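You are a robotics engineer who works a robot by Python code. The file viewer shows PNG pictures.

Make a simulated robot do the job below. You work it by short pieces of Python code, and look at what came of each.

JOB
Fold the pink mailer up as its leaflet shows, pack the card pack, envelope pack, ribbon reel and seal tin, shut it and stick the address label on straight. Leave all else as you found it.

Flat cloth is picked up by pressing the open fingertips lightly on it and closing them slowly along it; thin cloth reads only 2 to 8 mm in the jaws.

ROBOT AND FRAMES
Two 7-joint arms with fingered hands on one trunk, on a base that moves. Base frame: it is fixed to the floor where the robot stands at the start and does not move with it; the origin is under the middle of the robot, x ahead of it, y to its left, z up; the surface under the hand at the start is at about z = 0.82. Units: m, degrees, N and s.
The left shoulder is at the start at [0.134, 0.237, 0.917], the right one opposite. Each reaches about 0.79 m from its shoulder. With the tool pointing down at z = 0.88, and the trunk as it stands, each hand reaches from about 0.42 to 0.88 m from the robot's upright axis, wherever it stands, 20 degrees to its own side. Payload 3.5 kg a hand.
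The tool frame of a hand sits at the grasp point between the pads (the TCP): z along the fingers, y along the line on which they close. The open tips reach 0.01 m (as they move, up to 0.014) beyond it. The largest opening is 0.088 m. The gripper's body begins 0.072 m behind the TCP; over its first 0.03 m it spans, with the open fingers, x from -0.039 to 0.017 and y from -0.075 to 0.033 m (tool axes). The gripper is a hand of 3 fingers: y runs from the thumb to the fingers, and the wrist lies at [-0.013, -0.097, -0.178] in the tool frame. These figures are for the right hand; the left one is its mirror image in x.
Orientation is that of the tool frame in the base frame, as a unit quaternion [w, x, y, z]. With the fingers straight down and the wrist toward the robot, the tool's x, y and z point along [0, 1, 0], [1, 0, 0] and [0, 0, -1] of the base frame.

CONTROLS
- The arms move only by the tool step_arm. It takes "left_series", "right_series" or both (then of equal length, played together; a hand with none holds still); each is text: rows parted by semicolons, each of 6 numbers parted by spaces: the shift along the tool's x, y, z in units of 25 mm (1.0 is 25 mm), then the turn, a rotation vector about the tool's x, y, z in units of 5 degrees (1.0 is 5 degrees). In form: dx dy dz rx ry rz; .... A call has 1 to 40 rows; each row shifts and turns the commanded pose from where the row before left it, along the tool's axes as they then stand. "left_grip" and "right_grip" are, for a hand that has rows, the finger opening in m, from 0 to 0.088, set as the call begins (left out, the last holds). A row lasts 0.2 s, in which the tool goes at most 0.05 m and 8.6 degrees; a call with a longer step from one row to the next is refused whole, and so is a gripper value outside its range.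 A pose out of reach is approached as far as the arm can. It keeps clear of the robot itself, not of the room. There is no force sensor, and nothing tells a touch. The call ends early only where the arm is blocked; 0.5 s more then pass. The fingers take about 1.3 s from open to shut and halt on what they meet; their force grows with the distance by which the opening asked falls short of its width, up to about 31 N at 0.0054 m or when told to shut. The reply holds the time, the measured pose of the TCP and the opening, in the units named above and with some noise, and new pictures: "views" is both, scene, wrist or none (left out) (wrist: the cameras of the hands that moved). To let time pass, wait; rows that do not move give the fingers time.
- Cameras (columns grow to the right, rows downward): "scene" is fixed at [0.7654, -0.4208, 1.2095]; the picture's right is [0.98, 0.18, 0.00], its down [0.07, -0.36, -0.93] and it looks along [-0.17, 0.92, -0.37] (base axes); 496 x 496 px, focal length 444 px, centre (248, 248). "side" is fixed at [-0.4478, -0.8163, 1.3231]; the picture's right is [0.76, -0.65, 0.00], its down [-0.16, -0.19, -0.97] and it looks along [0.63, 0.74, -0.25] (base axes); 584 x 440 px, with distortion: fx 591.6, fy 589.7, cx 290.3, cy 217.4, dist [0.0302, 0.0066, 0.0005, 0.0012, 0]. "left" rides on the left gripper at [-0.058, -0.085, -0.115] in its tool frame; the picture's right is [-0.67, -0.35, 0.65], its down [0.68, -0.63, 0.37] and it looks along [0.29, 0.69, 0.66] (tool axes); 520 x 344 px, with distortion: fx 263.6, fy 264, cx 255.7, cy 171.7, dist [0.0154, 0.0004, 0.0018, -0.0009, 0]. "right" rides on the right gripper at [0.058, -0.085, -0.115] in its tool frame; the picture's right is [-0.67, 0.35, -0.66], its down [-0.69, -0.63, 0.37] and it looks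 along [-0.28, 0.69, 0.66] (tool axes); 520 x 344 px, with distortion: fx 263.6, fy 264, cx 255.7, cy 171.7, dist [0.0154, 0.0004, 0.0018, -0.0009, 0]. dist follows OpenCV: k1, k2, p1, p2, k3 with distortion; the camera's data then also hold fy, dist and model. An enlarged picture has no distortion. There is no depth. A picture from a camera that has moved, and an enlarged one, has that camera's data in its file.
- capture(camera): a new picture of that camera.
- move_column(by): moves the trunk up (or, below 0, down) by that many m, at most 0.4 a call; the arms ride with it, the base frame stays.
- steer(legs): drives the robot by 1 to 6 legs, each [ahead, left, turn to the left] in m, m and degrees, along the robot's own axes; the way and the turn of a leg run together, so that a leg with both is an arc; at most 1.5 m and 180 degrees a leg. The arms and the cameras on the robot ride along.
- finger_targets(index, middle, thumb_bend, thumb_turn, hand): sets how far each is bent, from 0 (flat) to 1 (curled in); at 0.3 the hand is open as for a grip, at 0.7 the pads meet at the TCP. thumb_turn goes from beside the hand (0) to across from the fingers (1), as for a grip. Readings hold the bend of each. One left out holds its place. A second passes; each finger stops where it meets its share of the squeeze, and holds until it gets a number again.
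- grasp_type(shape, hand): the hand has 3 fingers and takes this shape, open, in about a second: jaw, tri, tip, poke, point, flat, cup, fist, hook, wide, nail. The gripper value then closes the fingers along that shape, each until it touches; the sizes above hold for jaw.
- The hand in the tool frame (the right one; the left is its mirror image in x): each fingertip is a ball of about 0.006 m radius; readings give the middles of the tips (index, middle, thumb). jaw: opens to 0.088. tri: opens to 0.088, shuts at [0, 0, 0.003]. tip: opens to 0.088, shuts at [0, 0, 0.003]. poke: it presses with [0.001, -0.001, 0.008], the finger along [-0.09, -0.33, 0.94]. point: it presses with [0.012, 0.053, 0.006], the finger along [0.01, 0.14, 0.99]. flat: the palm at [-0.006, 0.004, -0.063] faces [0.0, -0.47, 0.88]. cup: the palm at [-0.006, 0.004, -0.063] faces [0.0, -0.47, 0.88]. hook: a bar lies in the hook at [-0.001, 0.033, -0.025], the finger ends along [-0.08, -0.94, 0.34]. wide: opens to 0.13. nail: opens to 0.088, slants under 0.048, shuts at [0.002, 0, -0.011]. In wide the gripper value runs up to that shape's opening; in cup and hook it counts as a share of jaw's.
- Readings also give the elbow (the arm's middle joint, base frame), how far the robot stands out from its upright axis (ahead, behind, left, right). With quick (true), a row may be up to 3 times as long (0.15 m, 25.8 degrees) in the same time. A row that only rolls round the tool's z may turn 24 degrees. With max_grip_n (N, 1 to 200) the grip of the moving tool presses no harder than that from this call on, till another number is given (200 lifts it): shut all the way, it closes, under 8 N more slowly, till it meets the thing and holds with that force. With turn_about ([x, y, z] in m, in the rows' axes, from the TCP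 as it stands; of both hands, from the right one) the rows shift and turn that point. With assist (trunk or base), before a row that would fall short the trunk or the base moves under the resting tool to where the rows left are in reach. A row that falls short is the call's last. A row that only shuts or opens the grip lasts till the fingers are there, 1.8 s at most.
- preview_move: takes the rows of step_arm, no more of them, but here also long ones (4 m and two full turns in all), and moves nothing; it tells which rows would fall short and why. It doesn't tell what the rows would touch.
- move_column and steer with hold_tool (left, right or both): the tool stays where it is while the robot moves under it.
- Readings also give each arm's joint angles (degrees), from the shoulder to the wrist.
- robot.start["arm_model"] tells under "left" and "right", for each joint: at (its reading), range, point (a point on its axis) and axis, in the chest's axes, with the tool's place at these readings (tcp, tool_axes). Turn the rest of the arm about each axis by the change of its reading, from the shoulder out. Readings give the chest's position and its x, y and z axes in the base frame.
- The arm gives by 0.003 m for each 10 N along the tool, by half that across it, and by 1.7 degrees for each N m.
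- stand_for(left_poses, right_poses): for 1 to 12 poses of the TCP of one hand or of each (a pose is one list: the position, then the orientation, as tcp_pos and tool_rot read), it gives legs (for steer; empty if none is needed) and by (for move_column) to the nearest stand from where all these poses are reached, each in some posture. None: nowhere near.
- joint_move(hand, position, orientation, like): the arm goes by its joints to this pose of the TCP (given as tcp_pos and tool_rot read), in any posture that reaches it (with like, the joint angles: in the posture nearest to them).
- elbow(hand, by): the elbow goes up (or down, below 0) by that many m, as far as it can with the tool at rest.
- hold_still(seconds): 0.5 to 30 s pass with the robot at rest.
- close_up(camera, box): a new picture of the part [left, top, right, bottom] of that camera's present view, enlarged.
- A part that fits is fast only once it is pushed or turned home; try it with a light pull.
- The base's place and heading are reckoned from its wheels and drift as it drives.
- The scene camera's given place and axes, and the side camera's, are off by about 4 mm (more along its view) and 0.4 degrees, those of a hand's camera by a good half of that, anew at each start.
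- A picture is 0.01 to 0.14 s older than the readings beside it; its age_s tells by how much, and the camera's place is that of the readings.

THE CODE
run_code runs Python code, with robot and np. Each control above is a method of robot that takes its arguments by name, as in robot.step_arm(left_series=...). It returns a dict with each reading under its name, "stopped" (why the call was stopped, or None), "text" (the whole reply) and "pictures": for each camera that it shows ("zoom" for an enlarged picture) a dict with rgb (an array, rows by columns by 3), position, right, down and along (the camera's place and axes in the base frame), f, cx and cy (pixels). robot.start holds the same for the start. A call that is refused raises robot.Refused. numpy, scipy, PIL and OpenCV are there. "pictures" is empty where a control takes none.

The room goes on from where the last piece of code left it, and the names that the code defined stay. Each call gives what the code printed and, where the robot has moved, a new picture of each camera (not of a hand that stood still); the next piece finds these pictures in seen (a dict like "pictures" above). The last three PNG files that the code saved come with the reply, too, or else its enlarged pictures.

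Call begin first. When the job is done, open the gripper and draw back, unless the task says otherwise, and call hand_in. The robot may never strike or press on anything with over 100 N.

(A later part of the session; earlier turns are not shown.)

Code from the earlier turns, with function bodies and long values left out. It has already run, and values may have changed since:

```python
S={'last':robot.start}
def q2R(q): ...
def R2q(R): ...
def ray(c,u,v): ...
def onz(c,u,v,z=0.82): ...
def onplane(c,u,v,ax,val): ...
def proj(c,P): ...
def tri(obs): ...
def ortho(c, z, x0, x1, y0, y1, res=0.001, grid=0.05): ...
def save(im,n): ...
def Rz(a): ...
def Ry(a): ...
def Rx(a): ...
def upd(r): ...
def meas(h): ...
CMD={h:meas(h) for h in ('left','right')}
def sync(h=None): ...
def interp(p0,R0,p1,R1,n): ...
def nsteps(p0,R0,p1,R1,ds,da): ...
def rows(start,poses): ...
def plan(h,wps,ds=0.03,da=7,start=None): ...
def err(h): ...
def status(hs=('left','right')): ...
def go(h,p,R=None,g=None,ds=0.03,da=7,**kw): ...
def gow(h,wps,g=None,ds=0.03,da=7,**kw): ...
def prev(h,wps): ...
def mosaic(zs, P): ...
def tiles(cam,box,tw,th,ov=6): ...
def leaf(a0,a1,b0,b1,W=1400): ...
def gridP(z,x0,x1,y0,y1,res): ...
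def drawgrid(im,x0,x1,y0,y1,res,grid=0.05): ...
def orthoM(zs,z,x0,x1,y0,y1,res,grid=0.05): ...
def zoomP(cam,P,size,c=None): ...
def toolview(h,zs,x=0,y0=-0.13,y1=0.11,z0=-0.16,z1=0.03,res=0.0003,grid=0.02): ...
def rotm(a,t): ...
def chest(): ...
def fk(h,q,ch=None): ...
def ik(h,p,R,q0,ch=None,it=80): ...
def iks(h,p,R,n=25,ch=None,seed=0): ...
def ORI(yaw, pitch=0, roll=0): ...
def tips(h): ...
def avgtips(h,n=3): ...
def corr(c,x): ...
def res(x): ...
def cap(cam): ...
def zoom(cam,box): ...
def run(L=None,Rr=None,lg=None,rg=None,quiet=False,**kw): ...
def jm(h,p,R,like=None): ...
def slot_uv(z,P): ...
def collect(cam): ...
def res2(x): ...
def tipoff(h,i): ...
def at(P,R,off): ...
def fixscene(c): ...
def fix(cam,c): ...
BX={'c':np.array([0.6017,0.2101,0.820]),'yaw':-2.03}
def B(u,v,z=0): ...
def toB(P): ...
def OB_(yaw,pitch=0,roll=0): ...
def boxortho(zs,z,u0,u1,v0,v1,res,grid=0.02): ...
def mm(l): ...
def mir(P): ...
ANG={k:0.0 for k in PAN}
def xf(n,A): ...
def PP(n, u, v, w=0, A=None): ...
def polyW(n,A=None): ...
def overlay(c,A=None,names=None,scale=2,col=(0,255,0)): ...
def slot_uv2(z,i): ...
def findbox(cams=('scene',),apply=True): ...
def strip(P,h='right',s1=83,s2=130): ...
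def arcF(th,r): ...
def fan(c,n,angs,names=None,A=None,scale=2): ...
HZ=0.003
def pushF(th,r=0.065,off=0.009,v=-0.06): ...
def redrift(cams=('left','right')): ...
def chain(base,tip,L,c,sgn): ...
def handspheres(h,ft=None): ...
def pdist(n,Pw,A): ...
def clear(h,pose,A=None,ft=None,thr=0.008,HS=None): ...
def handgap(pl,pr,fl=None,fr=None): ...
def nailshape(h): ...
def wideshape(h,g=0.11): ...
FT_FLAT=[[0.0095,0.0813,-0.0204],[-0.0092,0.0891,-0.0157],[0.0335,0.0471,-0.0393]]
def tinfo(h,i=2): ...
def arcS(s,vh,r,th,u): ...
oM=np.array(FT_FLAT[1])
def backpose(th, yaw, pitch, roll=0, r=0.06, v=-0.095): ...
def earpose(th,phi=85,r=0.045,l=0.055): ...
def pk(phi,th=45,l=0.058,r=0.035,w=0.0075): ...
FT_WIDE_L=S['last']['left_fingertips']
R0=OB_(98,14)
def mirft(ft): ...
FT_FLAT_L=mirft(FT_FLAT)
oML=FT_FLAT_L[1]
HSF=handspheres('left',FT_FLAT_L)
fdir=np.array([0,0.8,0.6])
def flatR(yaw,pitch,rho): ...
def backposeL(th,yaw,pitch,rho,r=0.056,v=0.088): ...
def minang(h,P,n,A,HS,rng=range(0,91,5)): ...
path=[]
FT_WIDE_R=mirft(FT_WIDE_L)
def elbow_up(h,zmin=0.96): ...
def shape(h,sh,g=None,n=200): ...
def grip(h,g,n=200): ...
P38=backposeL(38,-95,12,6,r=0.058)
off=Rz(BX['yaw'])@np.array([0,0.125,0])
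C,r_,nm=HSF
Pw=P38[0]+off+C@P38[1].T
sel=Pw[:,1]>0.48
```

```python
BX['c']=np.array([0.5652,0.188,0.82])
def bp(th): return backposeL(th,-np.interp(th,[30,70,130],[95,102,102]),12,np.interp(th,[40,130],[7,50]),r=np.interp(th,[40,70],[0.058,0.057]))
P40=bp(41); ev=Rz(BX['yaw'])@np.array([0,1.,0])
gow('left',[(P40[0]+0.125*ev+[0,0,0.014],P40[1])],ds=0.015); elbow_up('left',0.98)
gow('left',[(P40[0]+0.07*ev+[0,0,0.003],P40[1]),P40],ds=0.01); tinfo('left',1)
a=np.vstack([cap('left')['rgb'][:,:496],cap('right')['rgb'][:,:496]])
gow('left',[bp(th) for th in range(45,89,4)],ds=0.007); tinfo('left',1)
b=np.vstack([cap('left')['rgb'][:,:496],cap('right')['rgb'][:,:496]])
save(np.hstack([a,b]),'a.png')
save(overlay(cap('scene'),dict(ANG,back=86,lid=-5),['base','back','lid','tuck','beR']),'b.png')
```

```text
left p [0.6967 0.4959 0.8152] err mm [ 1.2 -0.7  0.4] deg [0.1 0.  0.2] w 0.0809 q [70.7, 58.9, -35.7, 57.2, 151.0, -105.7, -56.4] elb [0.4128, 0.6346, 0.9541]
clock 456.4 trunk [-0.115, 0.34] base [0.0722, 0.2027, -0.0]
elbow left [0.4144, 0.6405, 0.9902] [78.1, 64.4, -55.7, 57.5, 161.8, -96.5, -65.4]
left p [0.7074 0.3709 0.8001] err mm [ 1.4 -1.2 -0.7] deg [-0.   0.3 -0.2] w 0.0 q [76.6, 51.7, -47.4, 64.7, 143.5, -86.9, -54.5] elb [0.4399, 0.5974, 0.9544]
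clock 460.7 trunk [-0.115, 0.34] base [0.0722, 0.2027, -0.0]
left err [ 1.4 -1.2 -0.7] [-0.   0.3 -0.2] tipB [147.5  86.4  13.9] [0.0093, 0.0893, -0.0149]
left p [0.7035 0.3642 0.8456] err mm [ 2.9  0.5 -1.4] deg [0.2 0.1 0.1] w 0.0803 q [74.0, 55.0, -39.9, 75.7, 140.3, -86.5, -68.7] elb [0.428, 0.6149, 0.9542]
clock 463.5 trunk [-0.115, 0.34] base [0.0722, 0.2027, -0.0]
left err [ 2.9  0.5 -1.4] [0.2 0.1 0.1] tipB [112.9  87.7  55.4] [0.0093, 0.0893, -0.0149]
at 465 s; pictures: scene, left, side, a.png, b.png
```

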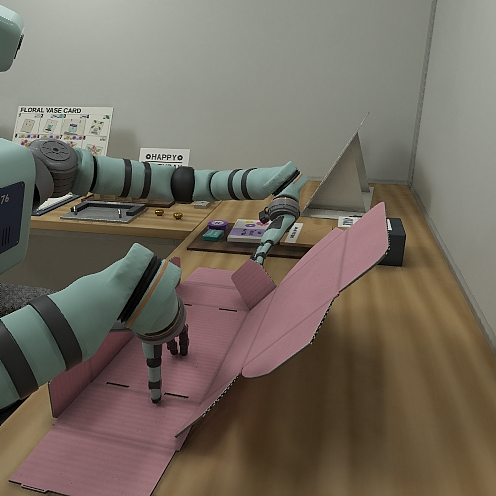

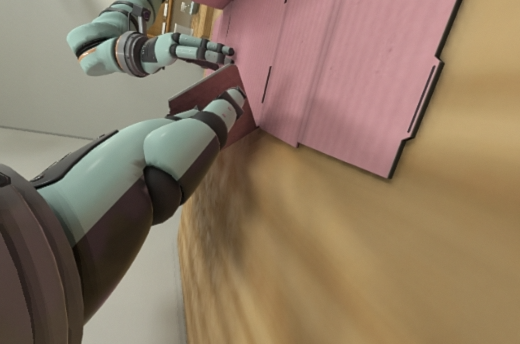

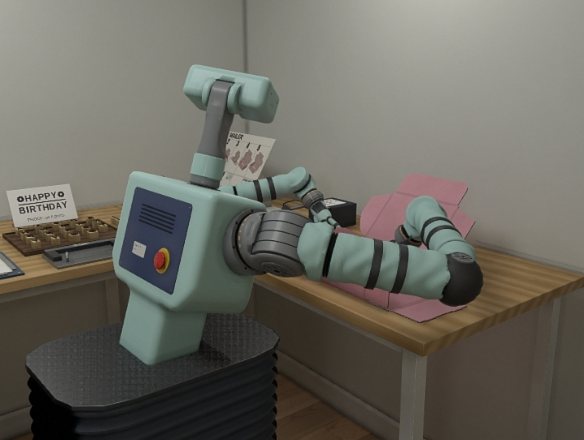

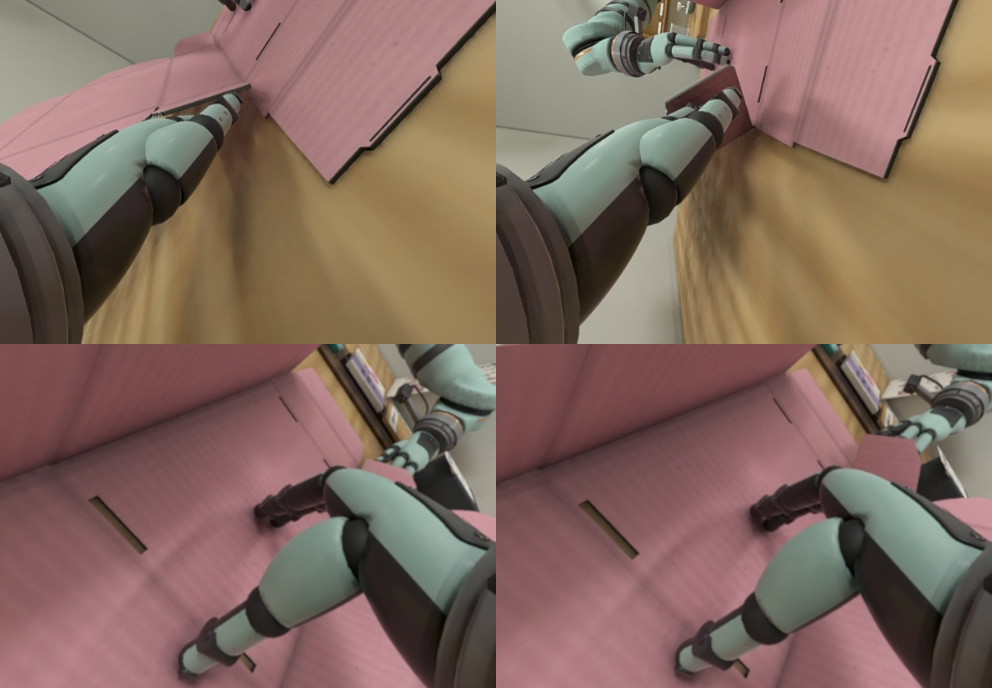

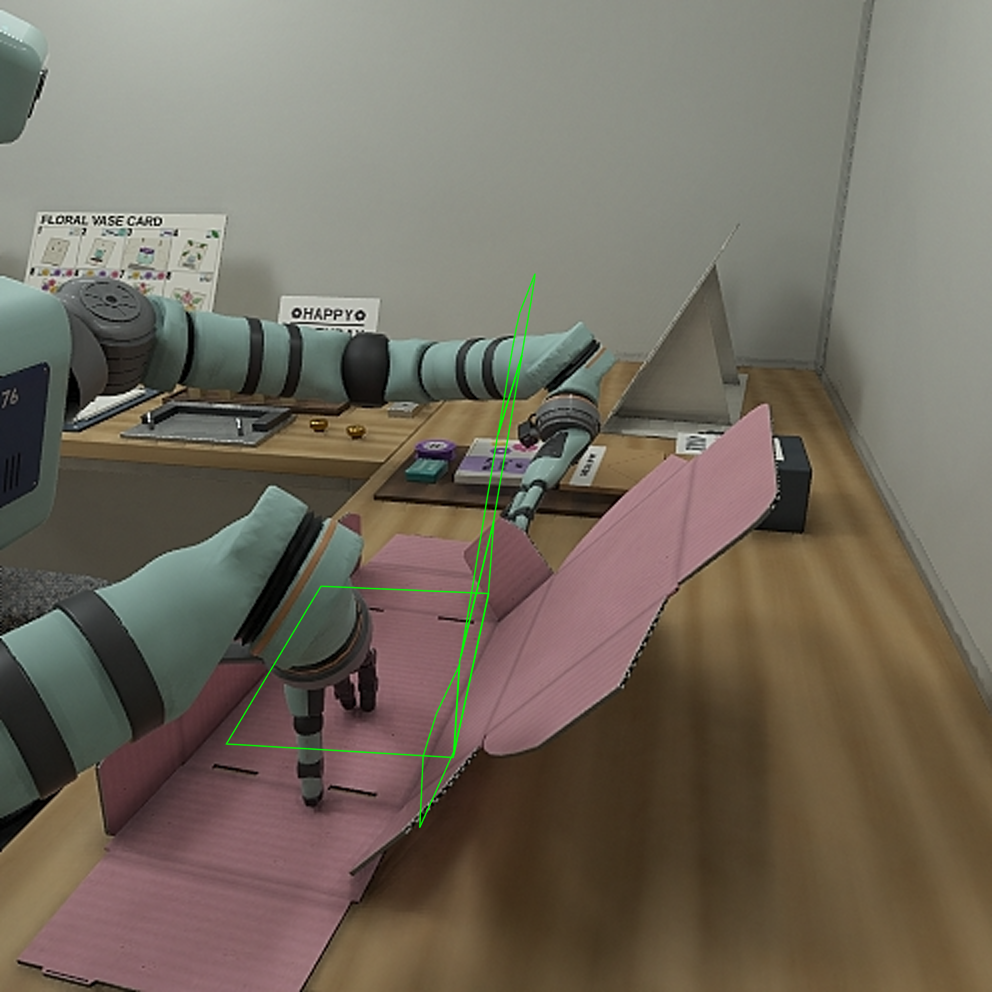

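```python
p,R=CMD['left']
gow('left',[(p+[0.01,0.06,0.02],R),(p+[0.0,0.09,0.10],R)],ds=0.015,quiet=True)
go('left',[0.58,0.40,1.02],ORI(-60),quiet=True)
go('right',CMD['right'][0]+[0,0,0.10],ds=0.015,quiet=True)
go('right',[0.52,-0.12,1.02],ORI(55),quiet=True)
c=cap('scene'); save(ortho(c,0.824,0.4,0.8,-0.2,0.5,0.0007),'a.png')
```

```text
at 478 s; pictures: scene, right, left, side, a.png
```

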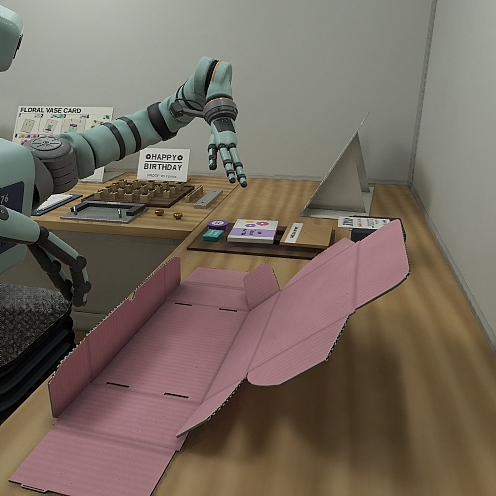

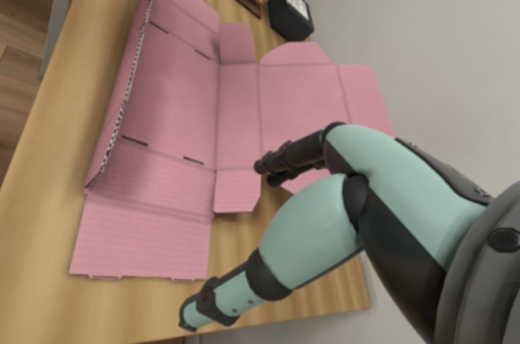

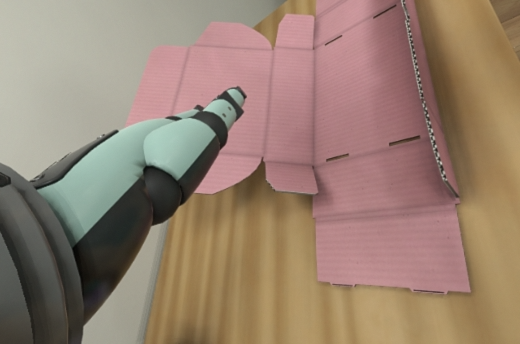

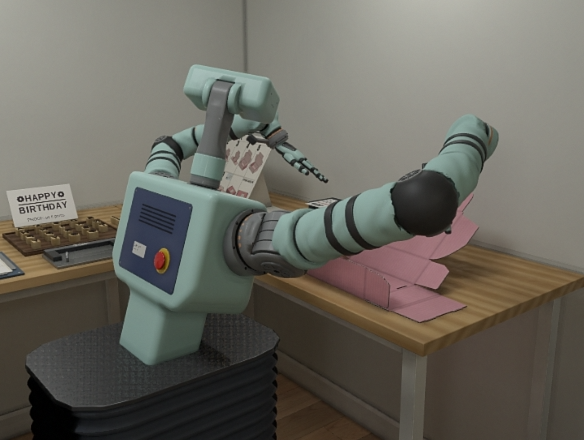

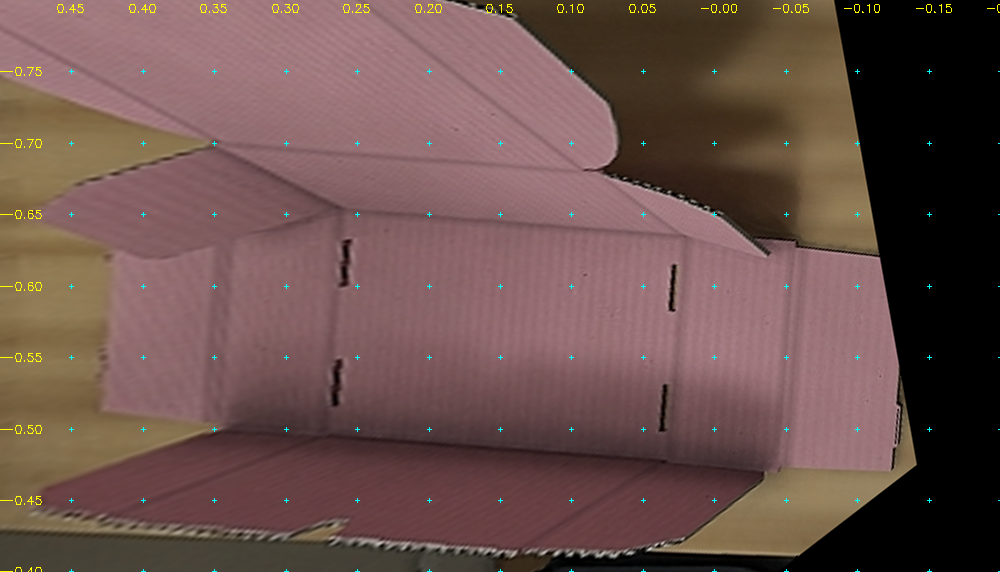

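```python
BX['c']=np.array([0.566,0.147,0.82]); BX['yaw']=-4.5
findbox(('scene',))
r=upd(robot.steer(legs=[[0.02,-0.065,0]])); print(r['stopped'],r['robot x, y, heading']); sync()
shape('left','poke'); print(S['last']['left_fingertips'])
run(plan('left',[(B(0.0,0.20,0.17),OB_(-65))]),plan('right',[(B(0.0,-0.20,0.17),OB_(65))]))
upd(robot.hold_still(seconds=0.5)); redrift()
ANG.update(back=40,lid=-5,beL=35)
save(overlay(cap('left'),ANG,['base','back','lid','beL','front','feL']),'a.png'); save(overlay(cap('right'),ANG,['base','back','lid','beR','front','feR']),'b.png')
```

```text
scene 0 [ 0.6 -1. ]; scene 1 [ 0.2 -1.3]; scene 2 [ 0.8 -1.4]; scene 3 [ 0.7 -1.7]; 
box [0.5665 0.1456] -4.4
None [0.0932, 0.1337, -0.3]
[[-0.0018, 0.0001, 0.0035], [0.0087, -0.0031, -0.0393], [-0.0044, -0.0016, -0.0346]]
left p [0.5827 0.3461 0.9906] err mm [0.9 1.1 0.6] deg [-0.3  0.2  0.2] w 0.0002 q [88.8, 88.0, -45.7, 111.6, 143.7, -83.6, 3.8] elb [0.3572, 0.6315, 1.0859]
right p [ 0.5501 -0.0536  0.9894] err mm [-1.   0.2 -0.6] deg [ 0.1 -0.1 -0.1] w 0.0813 q [80.9, 88.1, -33.4, 122.8, 134.7, -83.1, 23.3] elb [0.3495, -0.366, 1.0798]
clock 487.8 trunk [-0.115, 0.339] base [0.0931, 0.1339, -0.3]
scene 0 [0.2 0.3]; scene 1 [-0.2  0.1]; scene 2 [ 0.1 -0.1]; scene 3 [-0.1 -0.3]; 
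box [0.5665 0.1456] -4.39
left 0 [ 0.9 -1.2]; left 1 [ 1.  -1.2]; left 2 [ 1.5 -2.8]; left 3 [ 1.2 -2.7]; right 0 [ 0.6 -2.1]; right 1 [ 0.2 -2.7]; right 2 [ 0.4 -1.9]; right 3 [ 0.4 -2.1]; 
box [0.5671 0.1435] -4.35
drift {'t': array([0.0025, 0.0023, 0.    ]), 'yaw': np.float64(0.07898283401537487), 'c': array([0.6, 0.2, 0. ])}
at 496 s; pictures: scene, right, left, side, a.png, b.png
```

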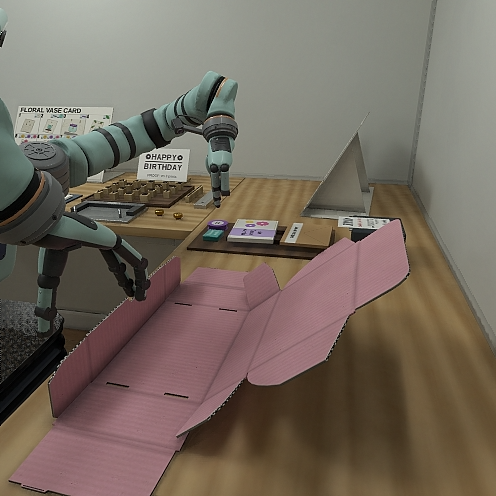

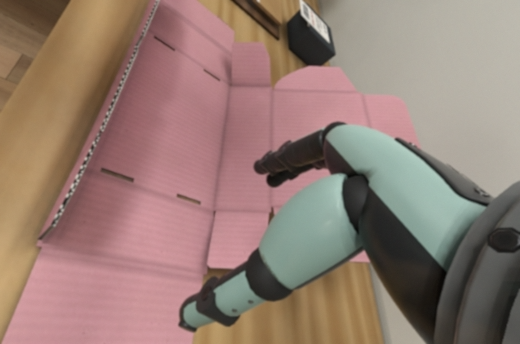

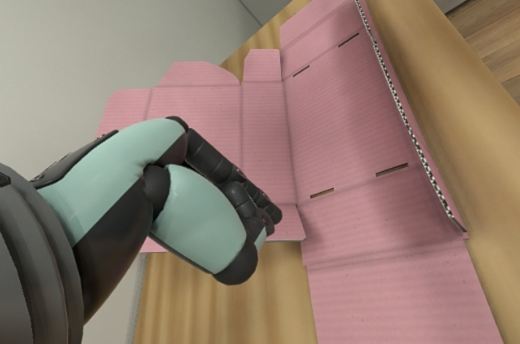

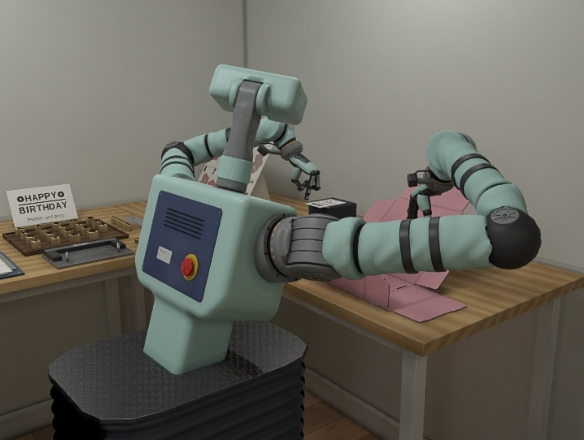

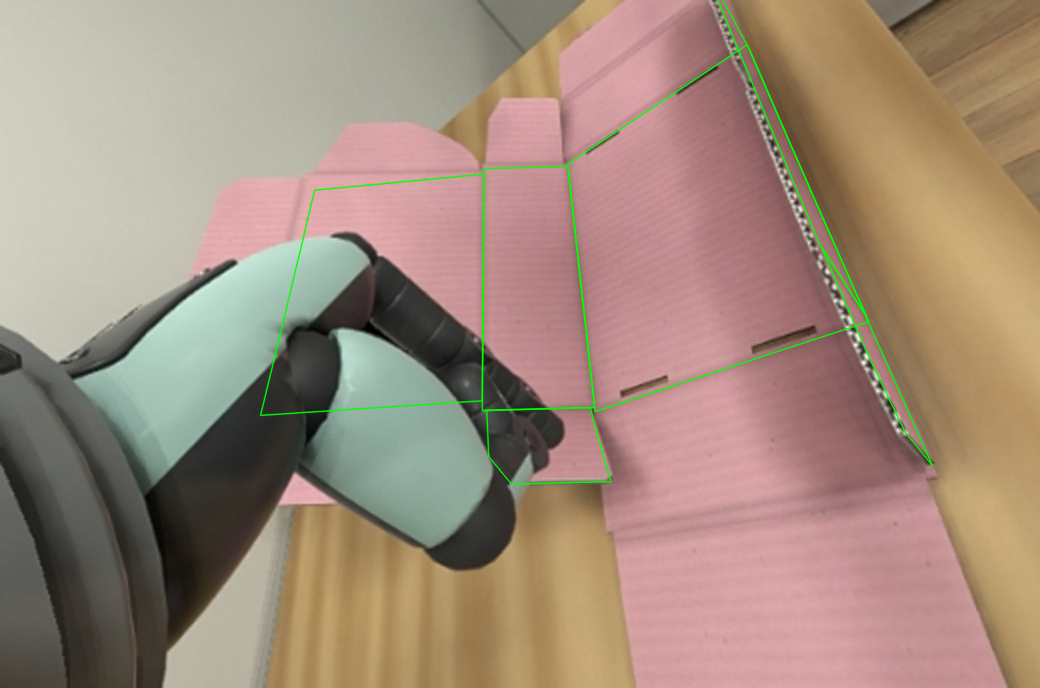

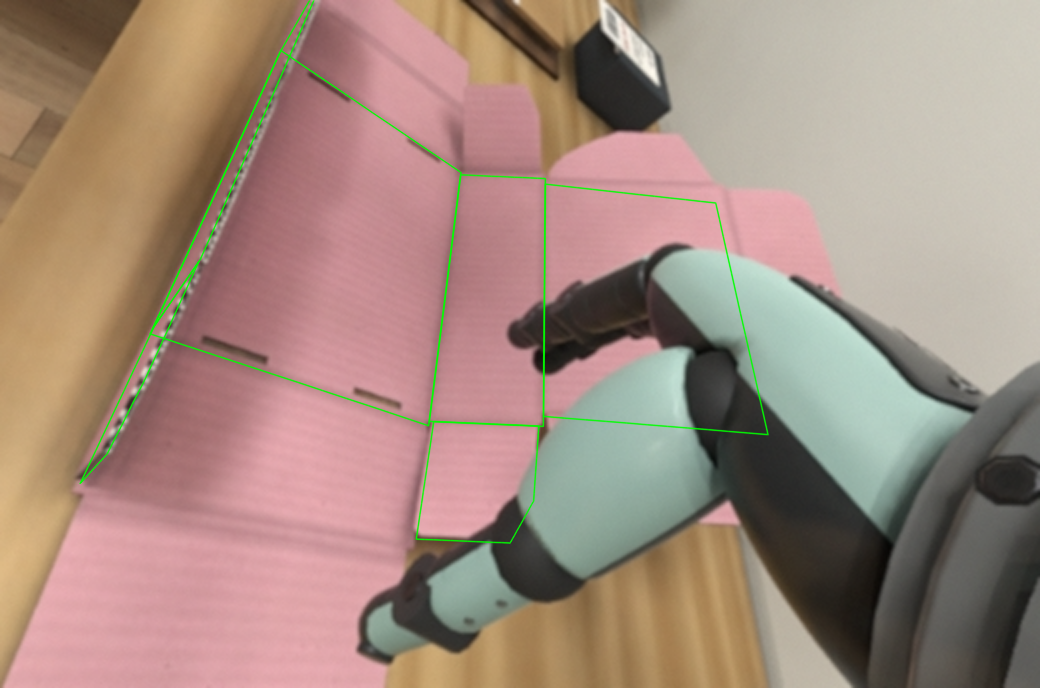

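```python
ANG.update(lid=3,front=94)
wideshape('right')
gow('right',[(B(0.0,-0.03,0.13),OB_(80)),(B(0.0,-0.03,0.02),OB_(80))]); elbow_up('right')
go('right',B(0.0,-0.03,-0.002),ds=0.006)
oPL=tipoff('left',0); RpL=Rz(BX['yaw'])@Ry(-20)@ORI(-75,0)
def pkL(phi,th=40,l=0.058,r=0.03,w=0.0075): return at(PP('beL',0.080+r,(0.117+l),w,dict(ANG,back=th,beL=phi)),RpL,oPL)
print([clear('left',pkL(p),dict(ANG,beL=min(p,35))) for p in (50,30,0)],handgap(pkL(50),CMD['right']))
P=pkL(50); gow('left',[(P[0]-0.06*RpL[:,2],RpL)]); elbow_up('left',1.02)
gow('left',[P]+[pkL(phi,np.interp(phi,[0,35],[38,40]),r=0.022) for phi in range(42,-7,-6)],ds=0.008); tinfo('left',0)
upd(robot.hold_still(seconds=1.5))
gow('left',[pkL(20,40,0.07,0.022),pkL(45,40,0.10,0.03)],ds=0.012,quiet=True)
go('left',B(0.0,0.26,0.16),OB_(-65,0),quiet=True)
wideshape('left')
findbox(('scene','left'))
save(fan(zoomP('scene',B(0.10,0.15,0.03),100),'beL',[0,10,20]),'a.png')
```

```text
right [[0.0048, 0.0603, -0.0042], [-0.0092, 0.0606, -0.003], [0.0005, -0.0616, -0.0048]]
right p [0.5636 0.1147 0.8394] err mm [-1.2  1.1 -0.6] deg [ 0.1 -0.1  0.2] w 0.1094 q [79.5, 51.6, -52.0, 117.3, 101.5, -77.2, 24.8] elb [0.4692, -0.2541, 0.9628]
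clock 503.1 trunk [-0.115, 0.339] base [0.0931, 0.1339, -0.3]
right p [0.5642 0.1138 0.8237] err mm [-0.6  0.2  5.7] deg [ 0.7 -0.7  0.1] w 0.1109 q [76.7, 50.9, -52.3, 117.0, 98.3, -75.2, 23.1] elb [0.4602, -0.2517, 0.9492]
clock 504.4 trunk [-0.115, 0.339] base [0.0931, 0.1339, -0.3]
[[], ['beL-index2 1i'], ['beL-index2 1i']] (104, 'index0', 'middle0')
left p [0.6291 0.2904 0.9409] err mm [-0.3  2.1  0.6] deg [-0.3 -0.1  0.1] w 0.0002 q [80.2, 77.7, -43.4, 116.6, 115.8, -66.0, -9.2] elb [0.3938, 0.6156, 1.0413]
clock 506.2 trunk [-0.115, 0.339] base [0.0931, 0.1339, -0.3]
left p [0.6771 0.3137 0.8433] err mm [0.1 2.1 1.8] deg [-0.4 -0.   0.1] w 0.0002 q [68.6, 70.8, -44.9, 105.6, 109.1, -58.7, -25.4] elb [0.3963, 0.6084, 0.9868]
clock 510.2 trunk [-0.115, 0.339] base [0.0931, 0.1339, -0.3]
left err [0.1 2.1 1.8] [-0.4 -0.   0.1] tipB [ 96.4 177.5  19.4] [-0.0018, 0.0001, 0.0035]
left [[-0.005, 0.0588, -0.0035], [0.0093, 0.0595, -0.0022], [0.0, -0.0601, -0.0043]]
scene 0 [0.2 0.3]; scene 2 [ 0. -0.]; scene 3 [-0.1 -0.2]; left 0 [-1.   0.6]; left 1 [-0.8  1.1]; 
box [0.5668 0.1438] -4.25
at 518 s; pictures: scene, right, left, side, a.png
```

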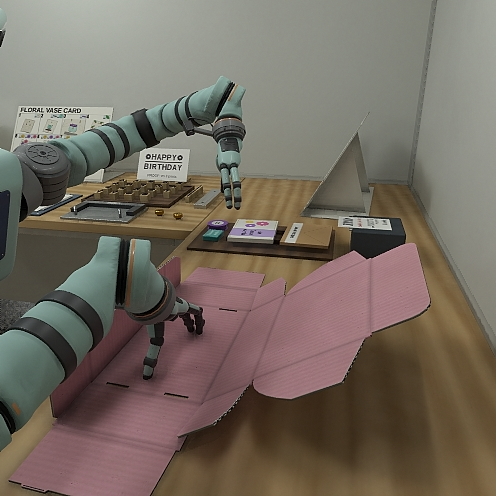

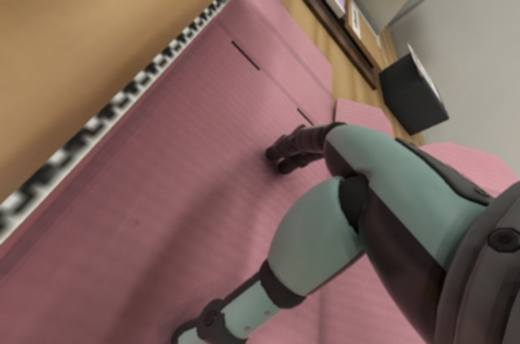

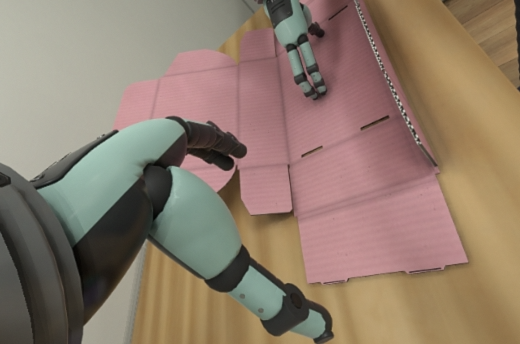

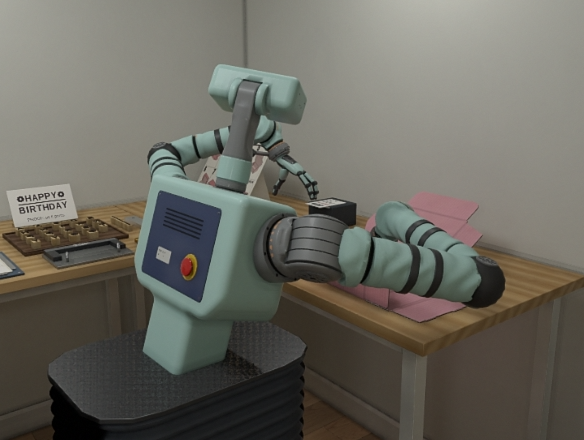

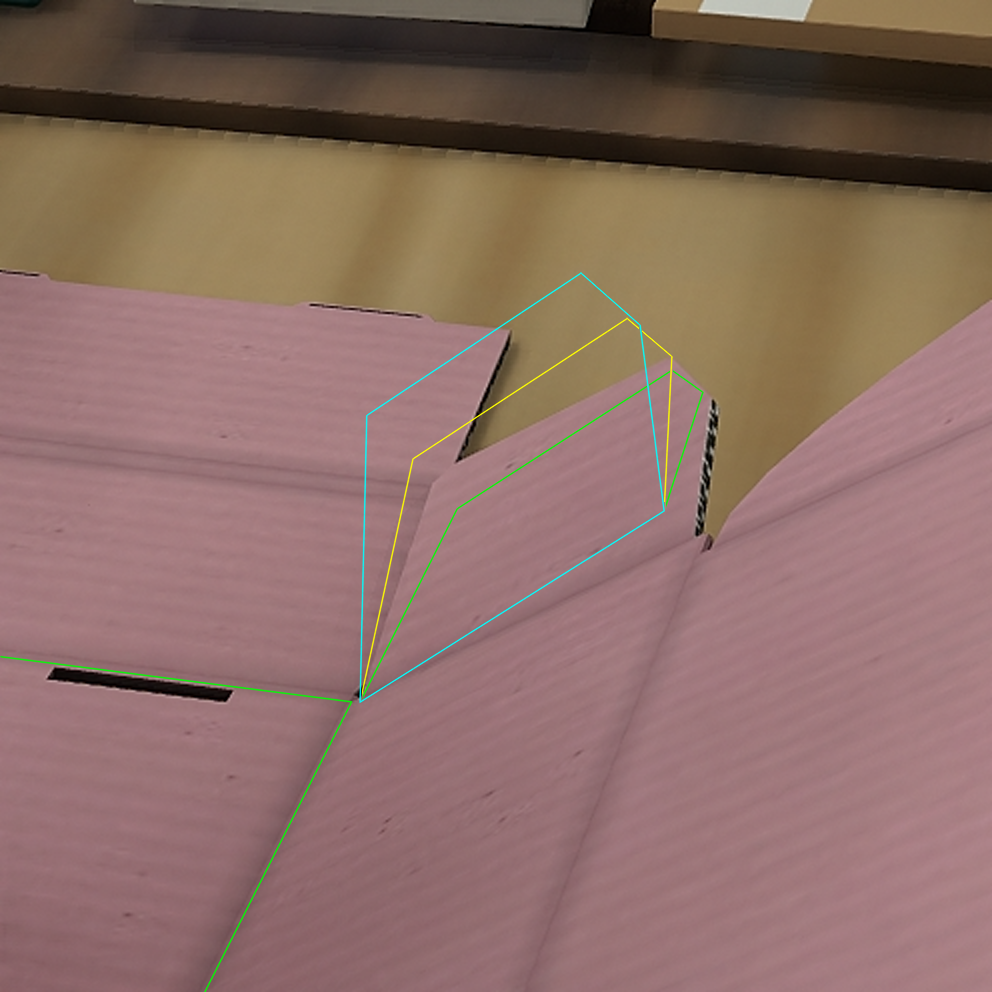

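```python
ANG.update(back=32,lid=0,beL=6,beR=8)
HSR=handspheres('right',FT_FLAT); oTF=np.array(FT_FLAT[2])
def backposeR(th,yaw=93,pitch=24,r=0.058,v=-0.098):
    R=OB_(yaw,pitch); t=np.radians(th); d=np.array([np.cos(t),0,np.sin(t)]); n=np.array([np.sin(t),0,-np.cos(t)])
    P=at(B(*(np.array([0.080,v,HZ])+r*d)),R,oTF)
    C,rad,nm=HSR; Q=toB(P[0]+C@R.T); sel=Q[:,1]>-0.120
    depth=(rad+0.003-(Q-np.array([0.080,0,HZ]))@n)[sel].max()
    return (P[0]+Rz(BX['yaw'])@n*depth,R)
path=[]
for th in (32,40,50,60,75,90,105,120,130):
    P=backposeR(th,r=np.interp(th,[32,50],[0.066,0.058])); path.append(P); A=dict(ANG,back=th,lid=0)
    print(th,np.round(toB(P[0]+P[1]@oTF),3),clear('right',P,A,FT_FLAT,0.006),'ear',minang('right',P,'beR',A,HSR),[ (int(m),np.round(e,2)) for m,q,e in iks('right',P[0],P[1],6)[:1]])
R0=path[0][1]
ins=[at(B(0.165,v,0.022),R0,oTF) for v in (-0.26,-0.22,-0.18,-0.14,-0.098)]
for P in ins: print(clear('right',P,ANG,FT_FLAT,0.008),[ (int(m),np.round(e,2)) for m,q,e in iks('right',P[0],P[1],6)[:1]])
```

```text
32 [ 0.142 -0.098  0.029] ['back-thumb2 1o', 'lid-index0 0o', 'beR-thumb2 5o', 'dustR-palm -8o'] ear 0 [(54, array([ 0.46, -0.21,  0.9 ]))]
40 [ 0.134 -0.098  0.036] ['back-thumb2 0o', 'lid-index0 3o', 'beR-thumb2 5o', 'dustR-palm -4o'] ear 0 [(58, array([ 0.46, -0.22,  0.9 ]))]
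50 [ 0.125 -0.098  0.041] ['back-thumb2 0o', 'beR-thumb2 6o', 'dustR-palm 1o'] ear 0 [(63, array([ 0.45, -0.23,  0.89]))]
60 [ 0.117 -0.098  0.048] ['back-thumb2 0o'] ear 0 [(64, array([ 0.45, -0.24,  0.89]))]
75 [ 0.104 -0.098  0.057] ['back-thumb2 0o'] ear 0 [(66, array([ 0.44, -0.25,  0.89]))]
90 [ 0.09  -0.098  0.061] ['back-thumb2 0o'] ear 0 [(64, array([ 0.43, -0.26,  0.89]))]
105 [ 0.074 -0.098  0.061] ['back-thumb2 0o'] ear 0 [(59, array([ 0.42, -0.27,  0.88]))]
120 [ 0.059 -0.098  0.058] ['back-thumb2 0o'] ear 0 [(55, array([ 0.41, -0.28,  0.88]))]
130 [ 0.05  -0.098  0.054] ['back-thumb2 0o'] ear 0 [(53, array([ 0.41, -0.28,  0.88]))]
[] []
[] [(25, array([ 0.48, -0.22,  0.94]))]
[] [(34, array([ 0.47, -0.22,  0.93]))]
[] [(38, array([ 0.48, -0.2 ,  0.92]))]
[] [(40, array([ 0.48, -0.19,  0.92]))]
at 518 s; pictures: none, as the robot has not moved
```

```python
gow('left',[(B(-0.035,0.15,0.13),OB_(-88)),(B(-0.035,0.15,0.02),OB_(-88))]); elbow_up('left',0.97)
go('left',B(-0.035,0.15,-0.002),ds=0.006)
go('right',CMD['right'][0]+[0,0,0.03],ds=0.01,quiet=True)
gow('right',[(B(0.0,-0.05,0.13),OB_(80)),(B(0.04,-0.30,0.14),OB_(85,10))],quiet=True)
shape('right','flat'); print(S['last']['right_fingertips'])
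gow('right',[at(B(0.15,-0.26,0.10),R0,oTF)]); elbow_up('right',0.98)
gow('right',[at(B(0.16,-0.245,0.026),R0,oTF)],ds=0.015); elbow_up('right',0.94)
gow('right',[at(B(0.165,-0.17,0.022),R0,oTF)],ds=0.012); tinfo('right')
save(cap('right')['rgb'],'a.png')
```

```text
left p [0.5442 0.2993 0.8411] err mm [1.2 3.3 1.1] deg [ 0.1 -0.1 -0. ] w 0.111 q [68.6, 75.5, -45.6, 119.2, 130.1, -75.5, -17.2] elb [0.3793, 0.6179, 1.0015]
clock 520.4 trunk [-0.115, 0.339] base [0.0931, 0.1339, -0.3]
left p [0.5436 0.2975 0.8239] err mm [0.6 1.5 5.9] deg [-0.8 -0.4  0.1] w 0.1122 q [65.8, 74.4, -45.7, 118.7, 127.6, -73.3, -19.4] elb [0.38, 0.6214, 0.991]
clock 521.6 trunk [-0.115, 0.339] base [0.0931, 0.1339, -0.3]
[[0.01, 0.0804, -0.0209], [-0.0097, 0.0895, -0.0152], [0.0345, 0.047, -0.0398]]
right p [ 0.7301 -0.1531  0.8659] err mm [0.1 1.2 1. ] deg [ 0.2 -0.4 -0. ] w 0.0 q [74.3, 51.0, -19.0, 42.5, 155.0, -122.2, -41.0] elb [0.4543, -0.267, 0.9548]
clock 530.8 trunk [-0.115, 0.339] base [0.0931, 0.1339, -0.3]
elbow right [0.4564, -0.269, 0.9624] [75.3, 52.9, -24.4, 42.6, 158.4, -119.5, -43.2]
right p [ 0.7427 -0.1393  0.7923] err mm [1.6 0.8 1.4] deg [ 0.2 -0.3  0. ] w 0.0 q [74.7, 42.8, -15.3, 29.5, 145.3, -121.3, -52.7] elb [0.4687, -0.2297, 0.9342]
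clock 533.3 trunk [-0.115, 0.339] base [0.0931, 0.1339, -0.3]
elbow right [0.4984, -0.1614, 0.9568] [89.7, 24.5, 93.0, 28.2, 51.4, -154.4, -47.9]
right p [ 0.753  -0.0654  0.7871] err mm [1.3 0.3 0.2] deg [ 0.1 -0.2  0. ] w 0.0 q [93.1, 11.8, 96.1, 40.0, 44.9, -151.3, -50.0] elb [0.5069, -0.093, 0.9514]
clock 537.4 trunk [-0.115, 0.339] base [0.0931, 0.1339, -0.3]
right err [1.3 0.3 0.2] [ 0.1 -0.2  0. ] tipB [ 165.9 -169.6   23.6] [0.0337, 0.0479, -0.0406]
at 537 s; pictures: scene, right, left, side, a.png
```

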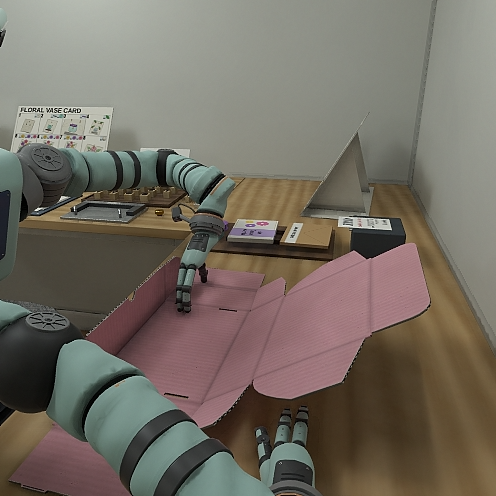

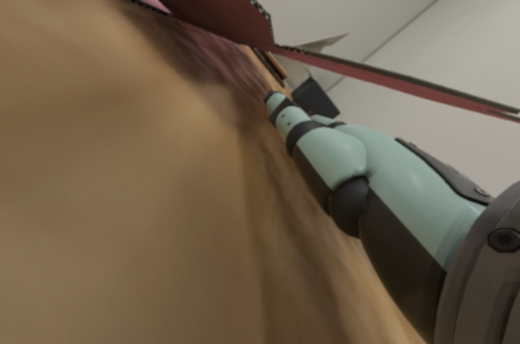

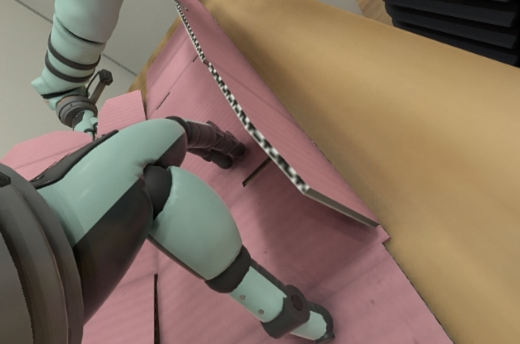

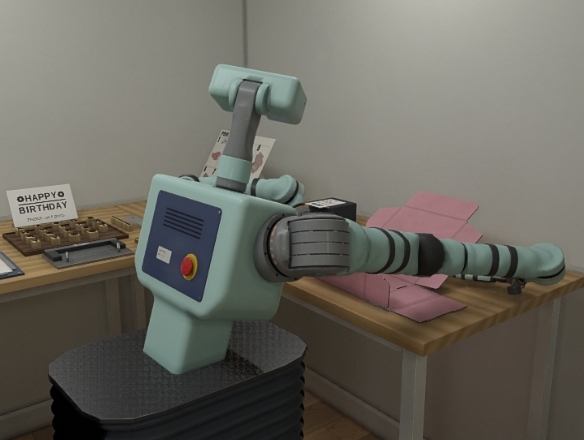

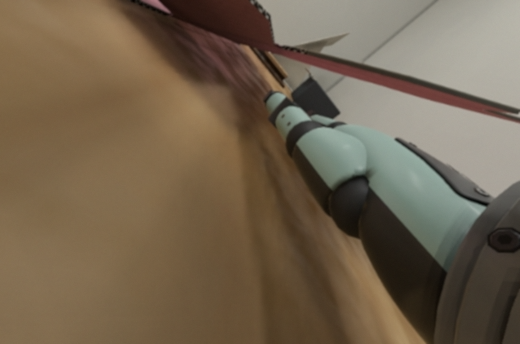

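```python
gow('right',[at(B(0.16,-0.245,0.026),R0,oTF)],ds=0.012)
gow('right',[at(B(0.14,-0.26,0.10),R0,oTF),at(B(0.10,-0.28,0.20),R0,oTF)],ds=0.015)
Pj=at(B(0.05,-0.28,0.20),R0,oTF)
jm('right',Pj[0],Pj[1],[75,60,-22,60,155,-120,-35])
```

```text
right p [ 0.742  -0.1397  0.792 ] err mm [0.9 0.4 1.1] deg [ 0.2 -0.3 -0.1] w 0.0 q [91.4, 23.5, 99.2, 30.9, 45.7, -156.4, -48.5] elb [0.5012, -0.1559, 0.9589]
clock 539.9 trunk [-0.115, 0.339] base [0.0931, 0.1339, -0.3]
right p [ 0.6795 -0.1707  0.9655] err mm [ 0.8 -0.1  0.6] deg [ 0.2 -0.3 -0.1] w 0.0 q [130.9, 32.1, 141.2, 62.9, -18.1, -163.6, -60.8] elb [0.4888, -0.136, 1.1627]
clock 543.7 trunk [-0.115, 0.339] base [0.0931, 0.1339, -0.3]
right p [ 0.6288 -0.1684  0.9649] err mm [-0.  -1.5 -0. ] deg [-0.1 -0.  -0.4] w 0.0 q [57.9, 61.7, 1.9, 79.7, 163.5, -125.0, -12.3] elb [0.3876, -0.3275, 0.9384]
clock 547.1 trunk [-0.115, 0.339] base [0.0931, 0.1339, -0.3]
at 547 s; pictures: scene, right, side
```

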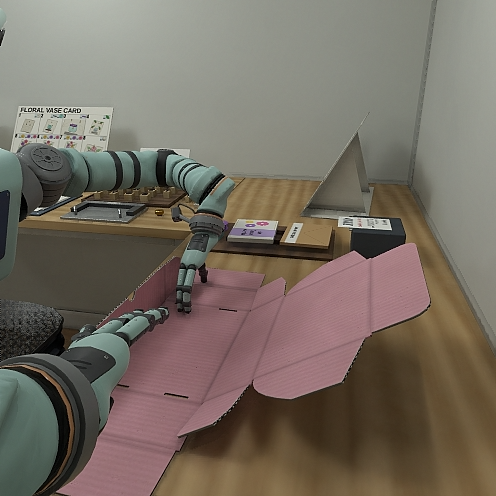

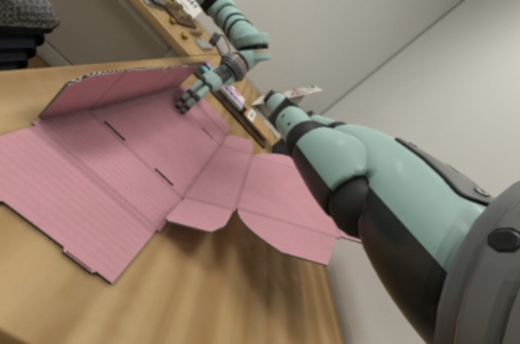

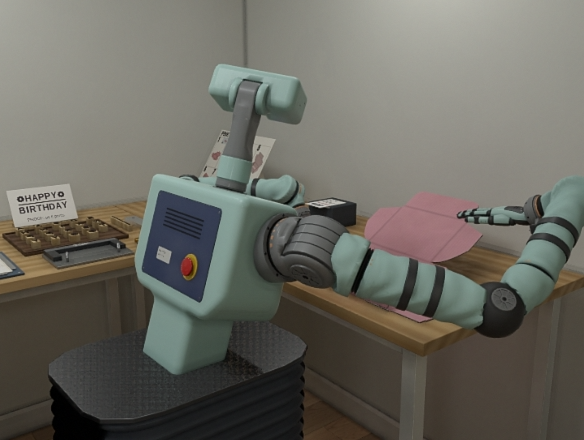

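```python
r=upd(robot.elbow(hand='right',by=0.075)); status(['right'])
gow('right',[at(B(0.14,-0.26,0.10),R0,oTF)])
gow('right',[at(B(0.16,-0.235,0.026),R0,oTF)],ds=0.015)
gow('right',[at(B(0.165,-0.17,0.022),R0,oTF),at(B(0.165,-0.098,0.022),R0,oTF)],ds=0.012); tinfo('right')
```

```text
right p [ 0.6288 -0.1684  0.965 ] err mm [-0.  -1.5  0.1] deg [-0.1 -0.  -0.4] w 0.0 q [57.9, 61.7, 1.9, 79.7, 163.5, -125.0, -12.3] elb [0.3876, -0.3275, 0.9384]
clock 547.6 trunk [-0.115, 0.339] base [0.0931, 0.1339, -0.3]
right p [ 0.7195 -0.1547  0.8649] err mm [-0.6 -1.1 -0. ] deg [ 0.   0.1 -0. ] w 0.0 q [69.7, 47.0, -3.6, 48.6, 148.2, -130.0, -31.2] elb [0.4489, -0.2595, 0.9298]
clock 549.1 trunk [-0.115, 0.339] base [0.0931, 0.1339, -0.3]
right p [ 0.742  -0.1294  0.7911] err mm [0.1 0.7 0.2] deg [ 0.   0.1 -0. ] w 0.0 q [72.9, 39.1, -3.2, 32.7, 135.7, -124.8, -47.8] elb [0.4677, -0.2178, 0.9224]
clock 551.3 trunk [-0.115, 0.339] base [0.0931, 0.1339, -0.3]
right p [0.7559 0.0051 0.7868] err mm [-1.1 -1.  -0.1] deg [ 0.   0.1 -0. ] w 0.0 q [72.0, 27.7, -6.9, 45.4, 123.1, -107.6, -44.4] elb [0.4718, -0.1685, 0.8924]
clock 554.2 trunk [-0.115, 0.339] base [0.0931, 0.1339, -0.3]
right err [-1.1 -1.  -0.1] [ 0.   0.1 -0. ] tipB [163.9 -98.9  23.5] [0.0337, 0.0479, -0.0406]
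at 554 s; pictures: scene, right, side
```

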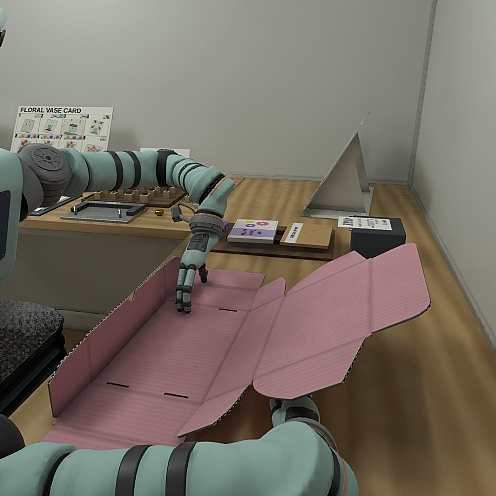

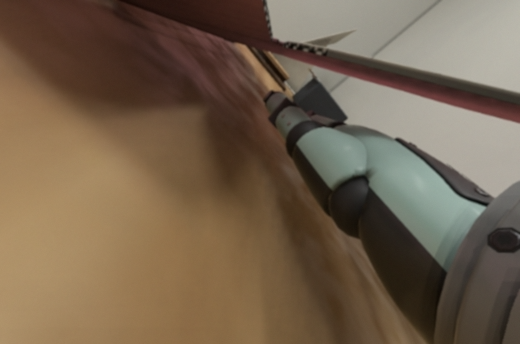

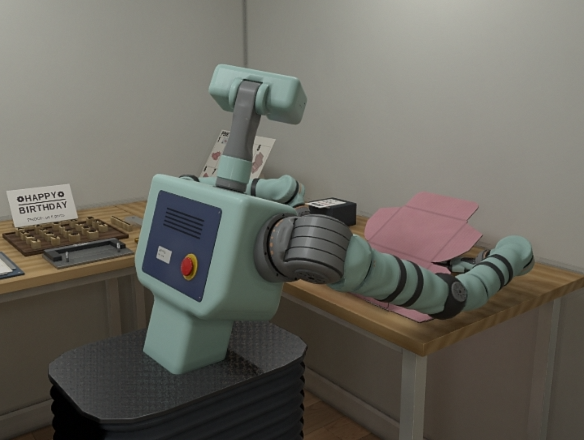

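```python
r=upd(robot.elbow(hand='right',by=0.045)); status(['right'])
def bpR(th): return backposeR(th,r=np.interp(th,[32,50],[0.066,0.058]))
if S['last']['right_elbow'][2]>0.915:
    gow('right',[bpR(th) for th in (30,34,38,42,46,50,55,60,65,70,75)],ds=0.006); tinfo('right')
    save(overlay(cap('scene'),dict(ANG,back=75,lid=0),['base','back','lid','tuck','beR']),'b.png')
```

```text
right p [0.7562 0.0049 0.7865] err mm [-0.8 -1.2 -0.4] deg [-0.1 -0.1 -0.1] w 0.0 q [78.1, 40.7, -44.8, 45.8, 150.9, -88.1, -57.4] elb [0.4811, -0.2069, 0.9356]
clock 555.3 trunk [-0.115, 0.339] base [0.0931, 0.1339, -0.3]
right p [0.6951 0.0099 0.8215] err mm [-1.3 -0.7 -0. ] deg [ 0.1  0.1 -0.3] w 0.0 q [67.5, 50.6, -36.8, 76.0, 142.2, -80.1, -43.7] elb [0.4383, -0.2664, 0.9188]
clock 558.8 trunk [-0.115, 0.339] base [0.0931, 0.1339, -0.3]
right err [-1.3 -0.7 -0. ] [ 0.1  0.1 -0.3] tipB [103.  -98.6  58.2] [0.0337, 0.0479, -0.0406]
at 559 s; pictures: scene, right, side, b.png
```

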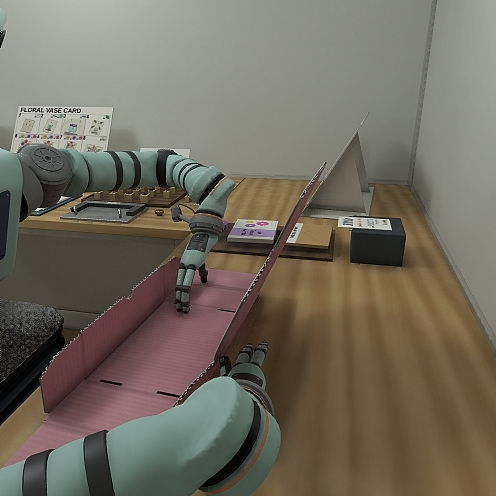

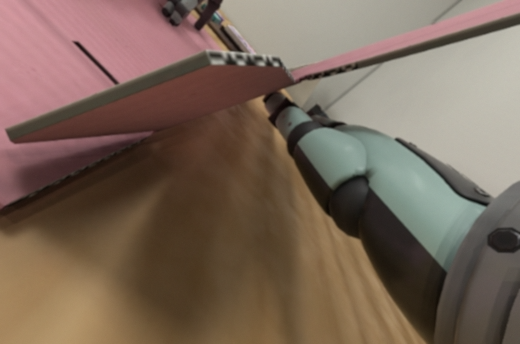

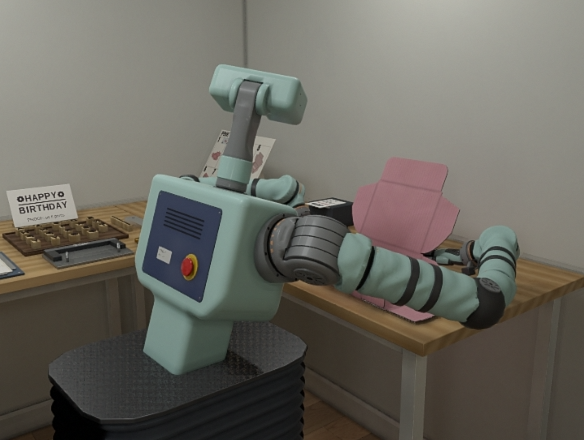

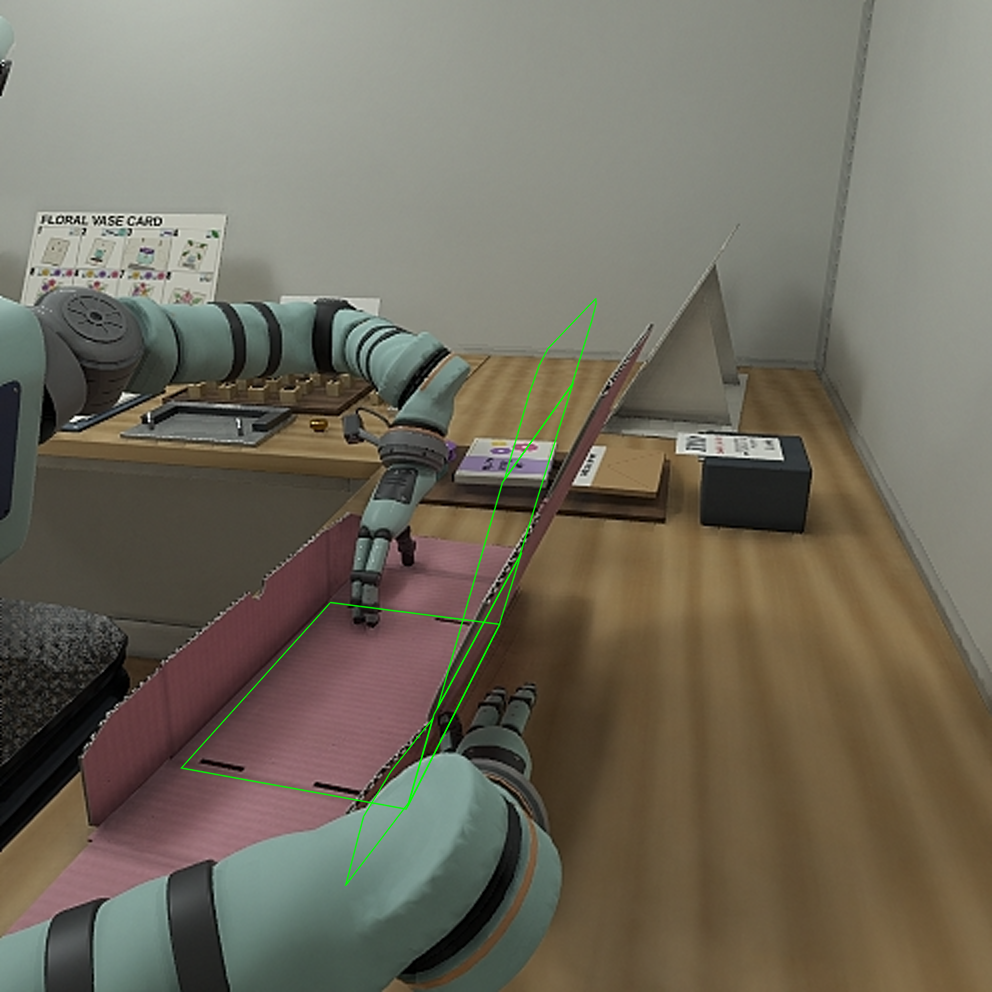

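```python
go('left',CMD['left'][0]+[0,0,-0.004],ds=0.002)
findbox(('scene','right'),apply=False)
gow('right',[bpR(th) for th in (80,85,90,95)],ds=0.005); tinfo('right')
findbox(('scene','right'),apply=False)
save(overlay(cap('scene'),dict(ANG,back=95,lid=0),['base','back','lid','tuck','beR','front']),'b.png')
```

```text
left p [0.5438 0.295  0.8241] err mm [ 0.8 -1.  10.1] deg [-0.5 -0.6 -0.2] w 0.1098 q [67.1, 75.0, -47.1, 119.1, 127.6, -72.6, -19.6] elb [0.3794, 0.6211, 0.9962]
clock 559.7 trunk [-0.115, 0.339] base [0.0931, 0.1339, -0.3]
scene 0 [-2.4 -3.8]; scene 2 [-9.2 -4. ]; scene 3 [-9.2 -1.4]; 
box [0.5608 0.1416] -5.94
right p [0.6741 0.0119 0.8273] err mm [-2.5 -0.2  0.8] deg [ 0.   0.3 -0.1] w 0.0 q [65.2, 53.1, -36.1, 82.5, 141.1, -77.5, -41.2] elb [0.4298, -0.2819, 0.918]
clock 561.7 trunk [-0.115, 0.339] base [0.0931, 0.1339, -0.3]
right err [-2.5 -0.2  0.8] [ 0.   0.3 -0.1] tipB [ 81.5 -98.3  62.9] [0.0342, 0.0473, -0.0396]
scene 3 [-11.   -1.5]; too few
at 562 s; pictures: scene, right, side, b.png
```

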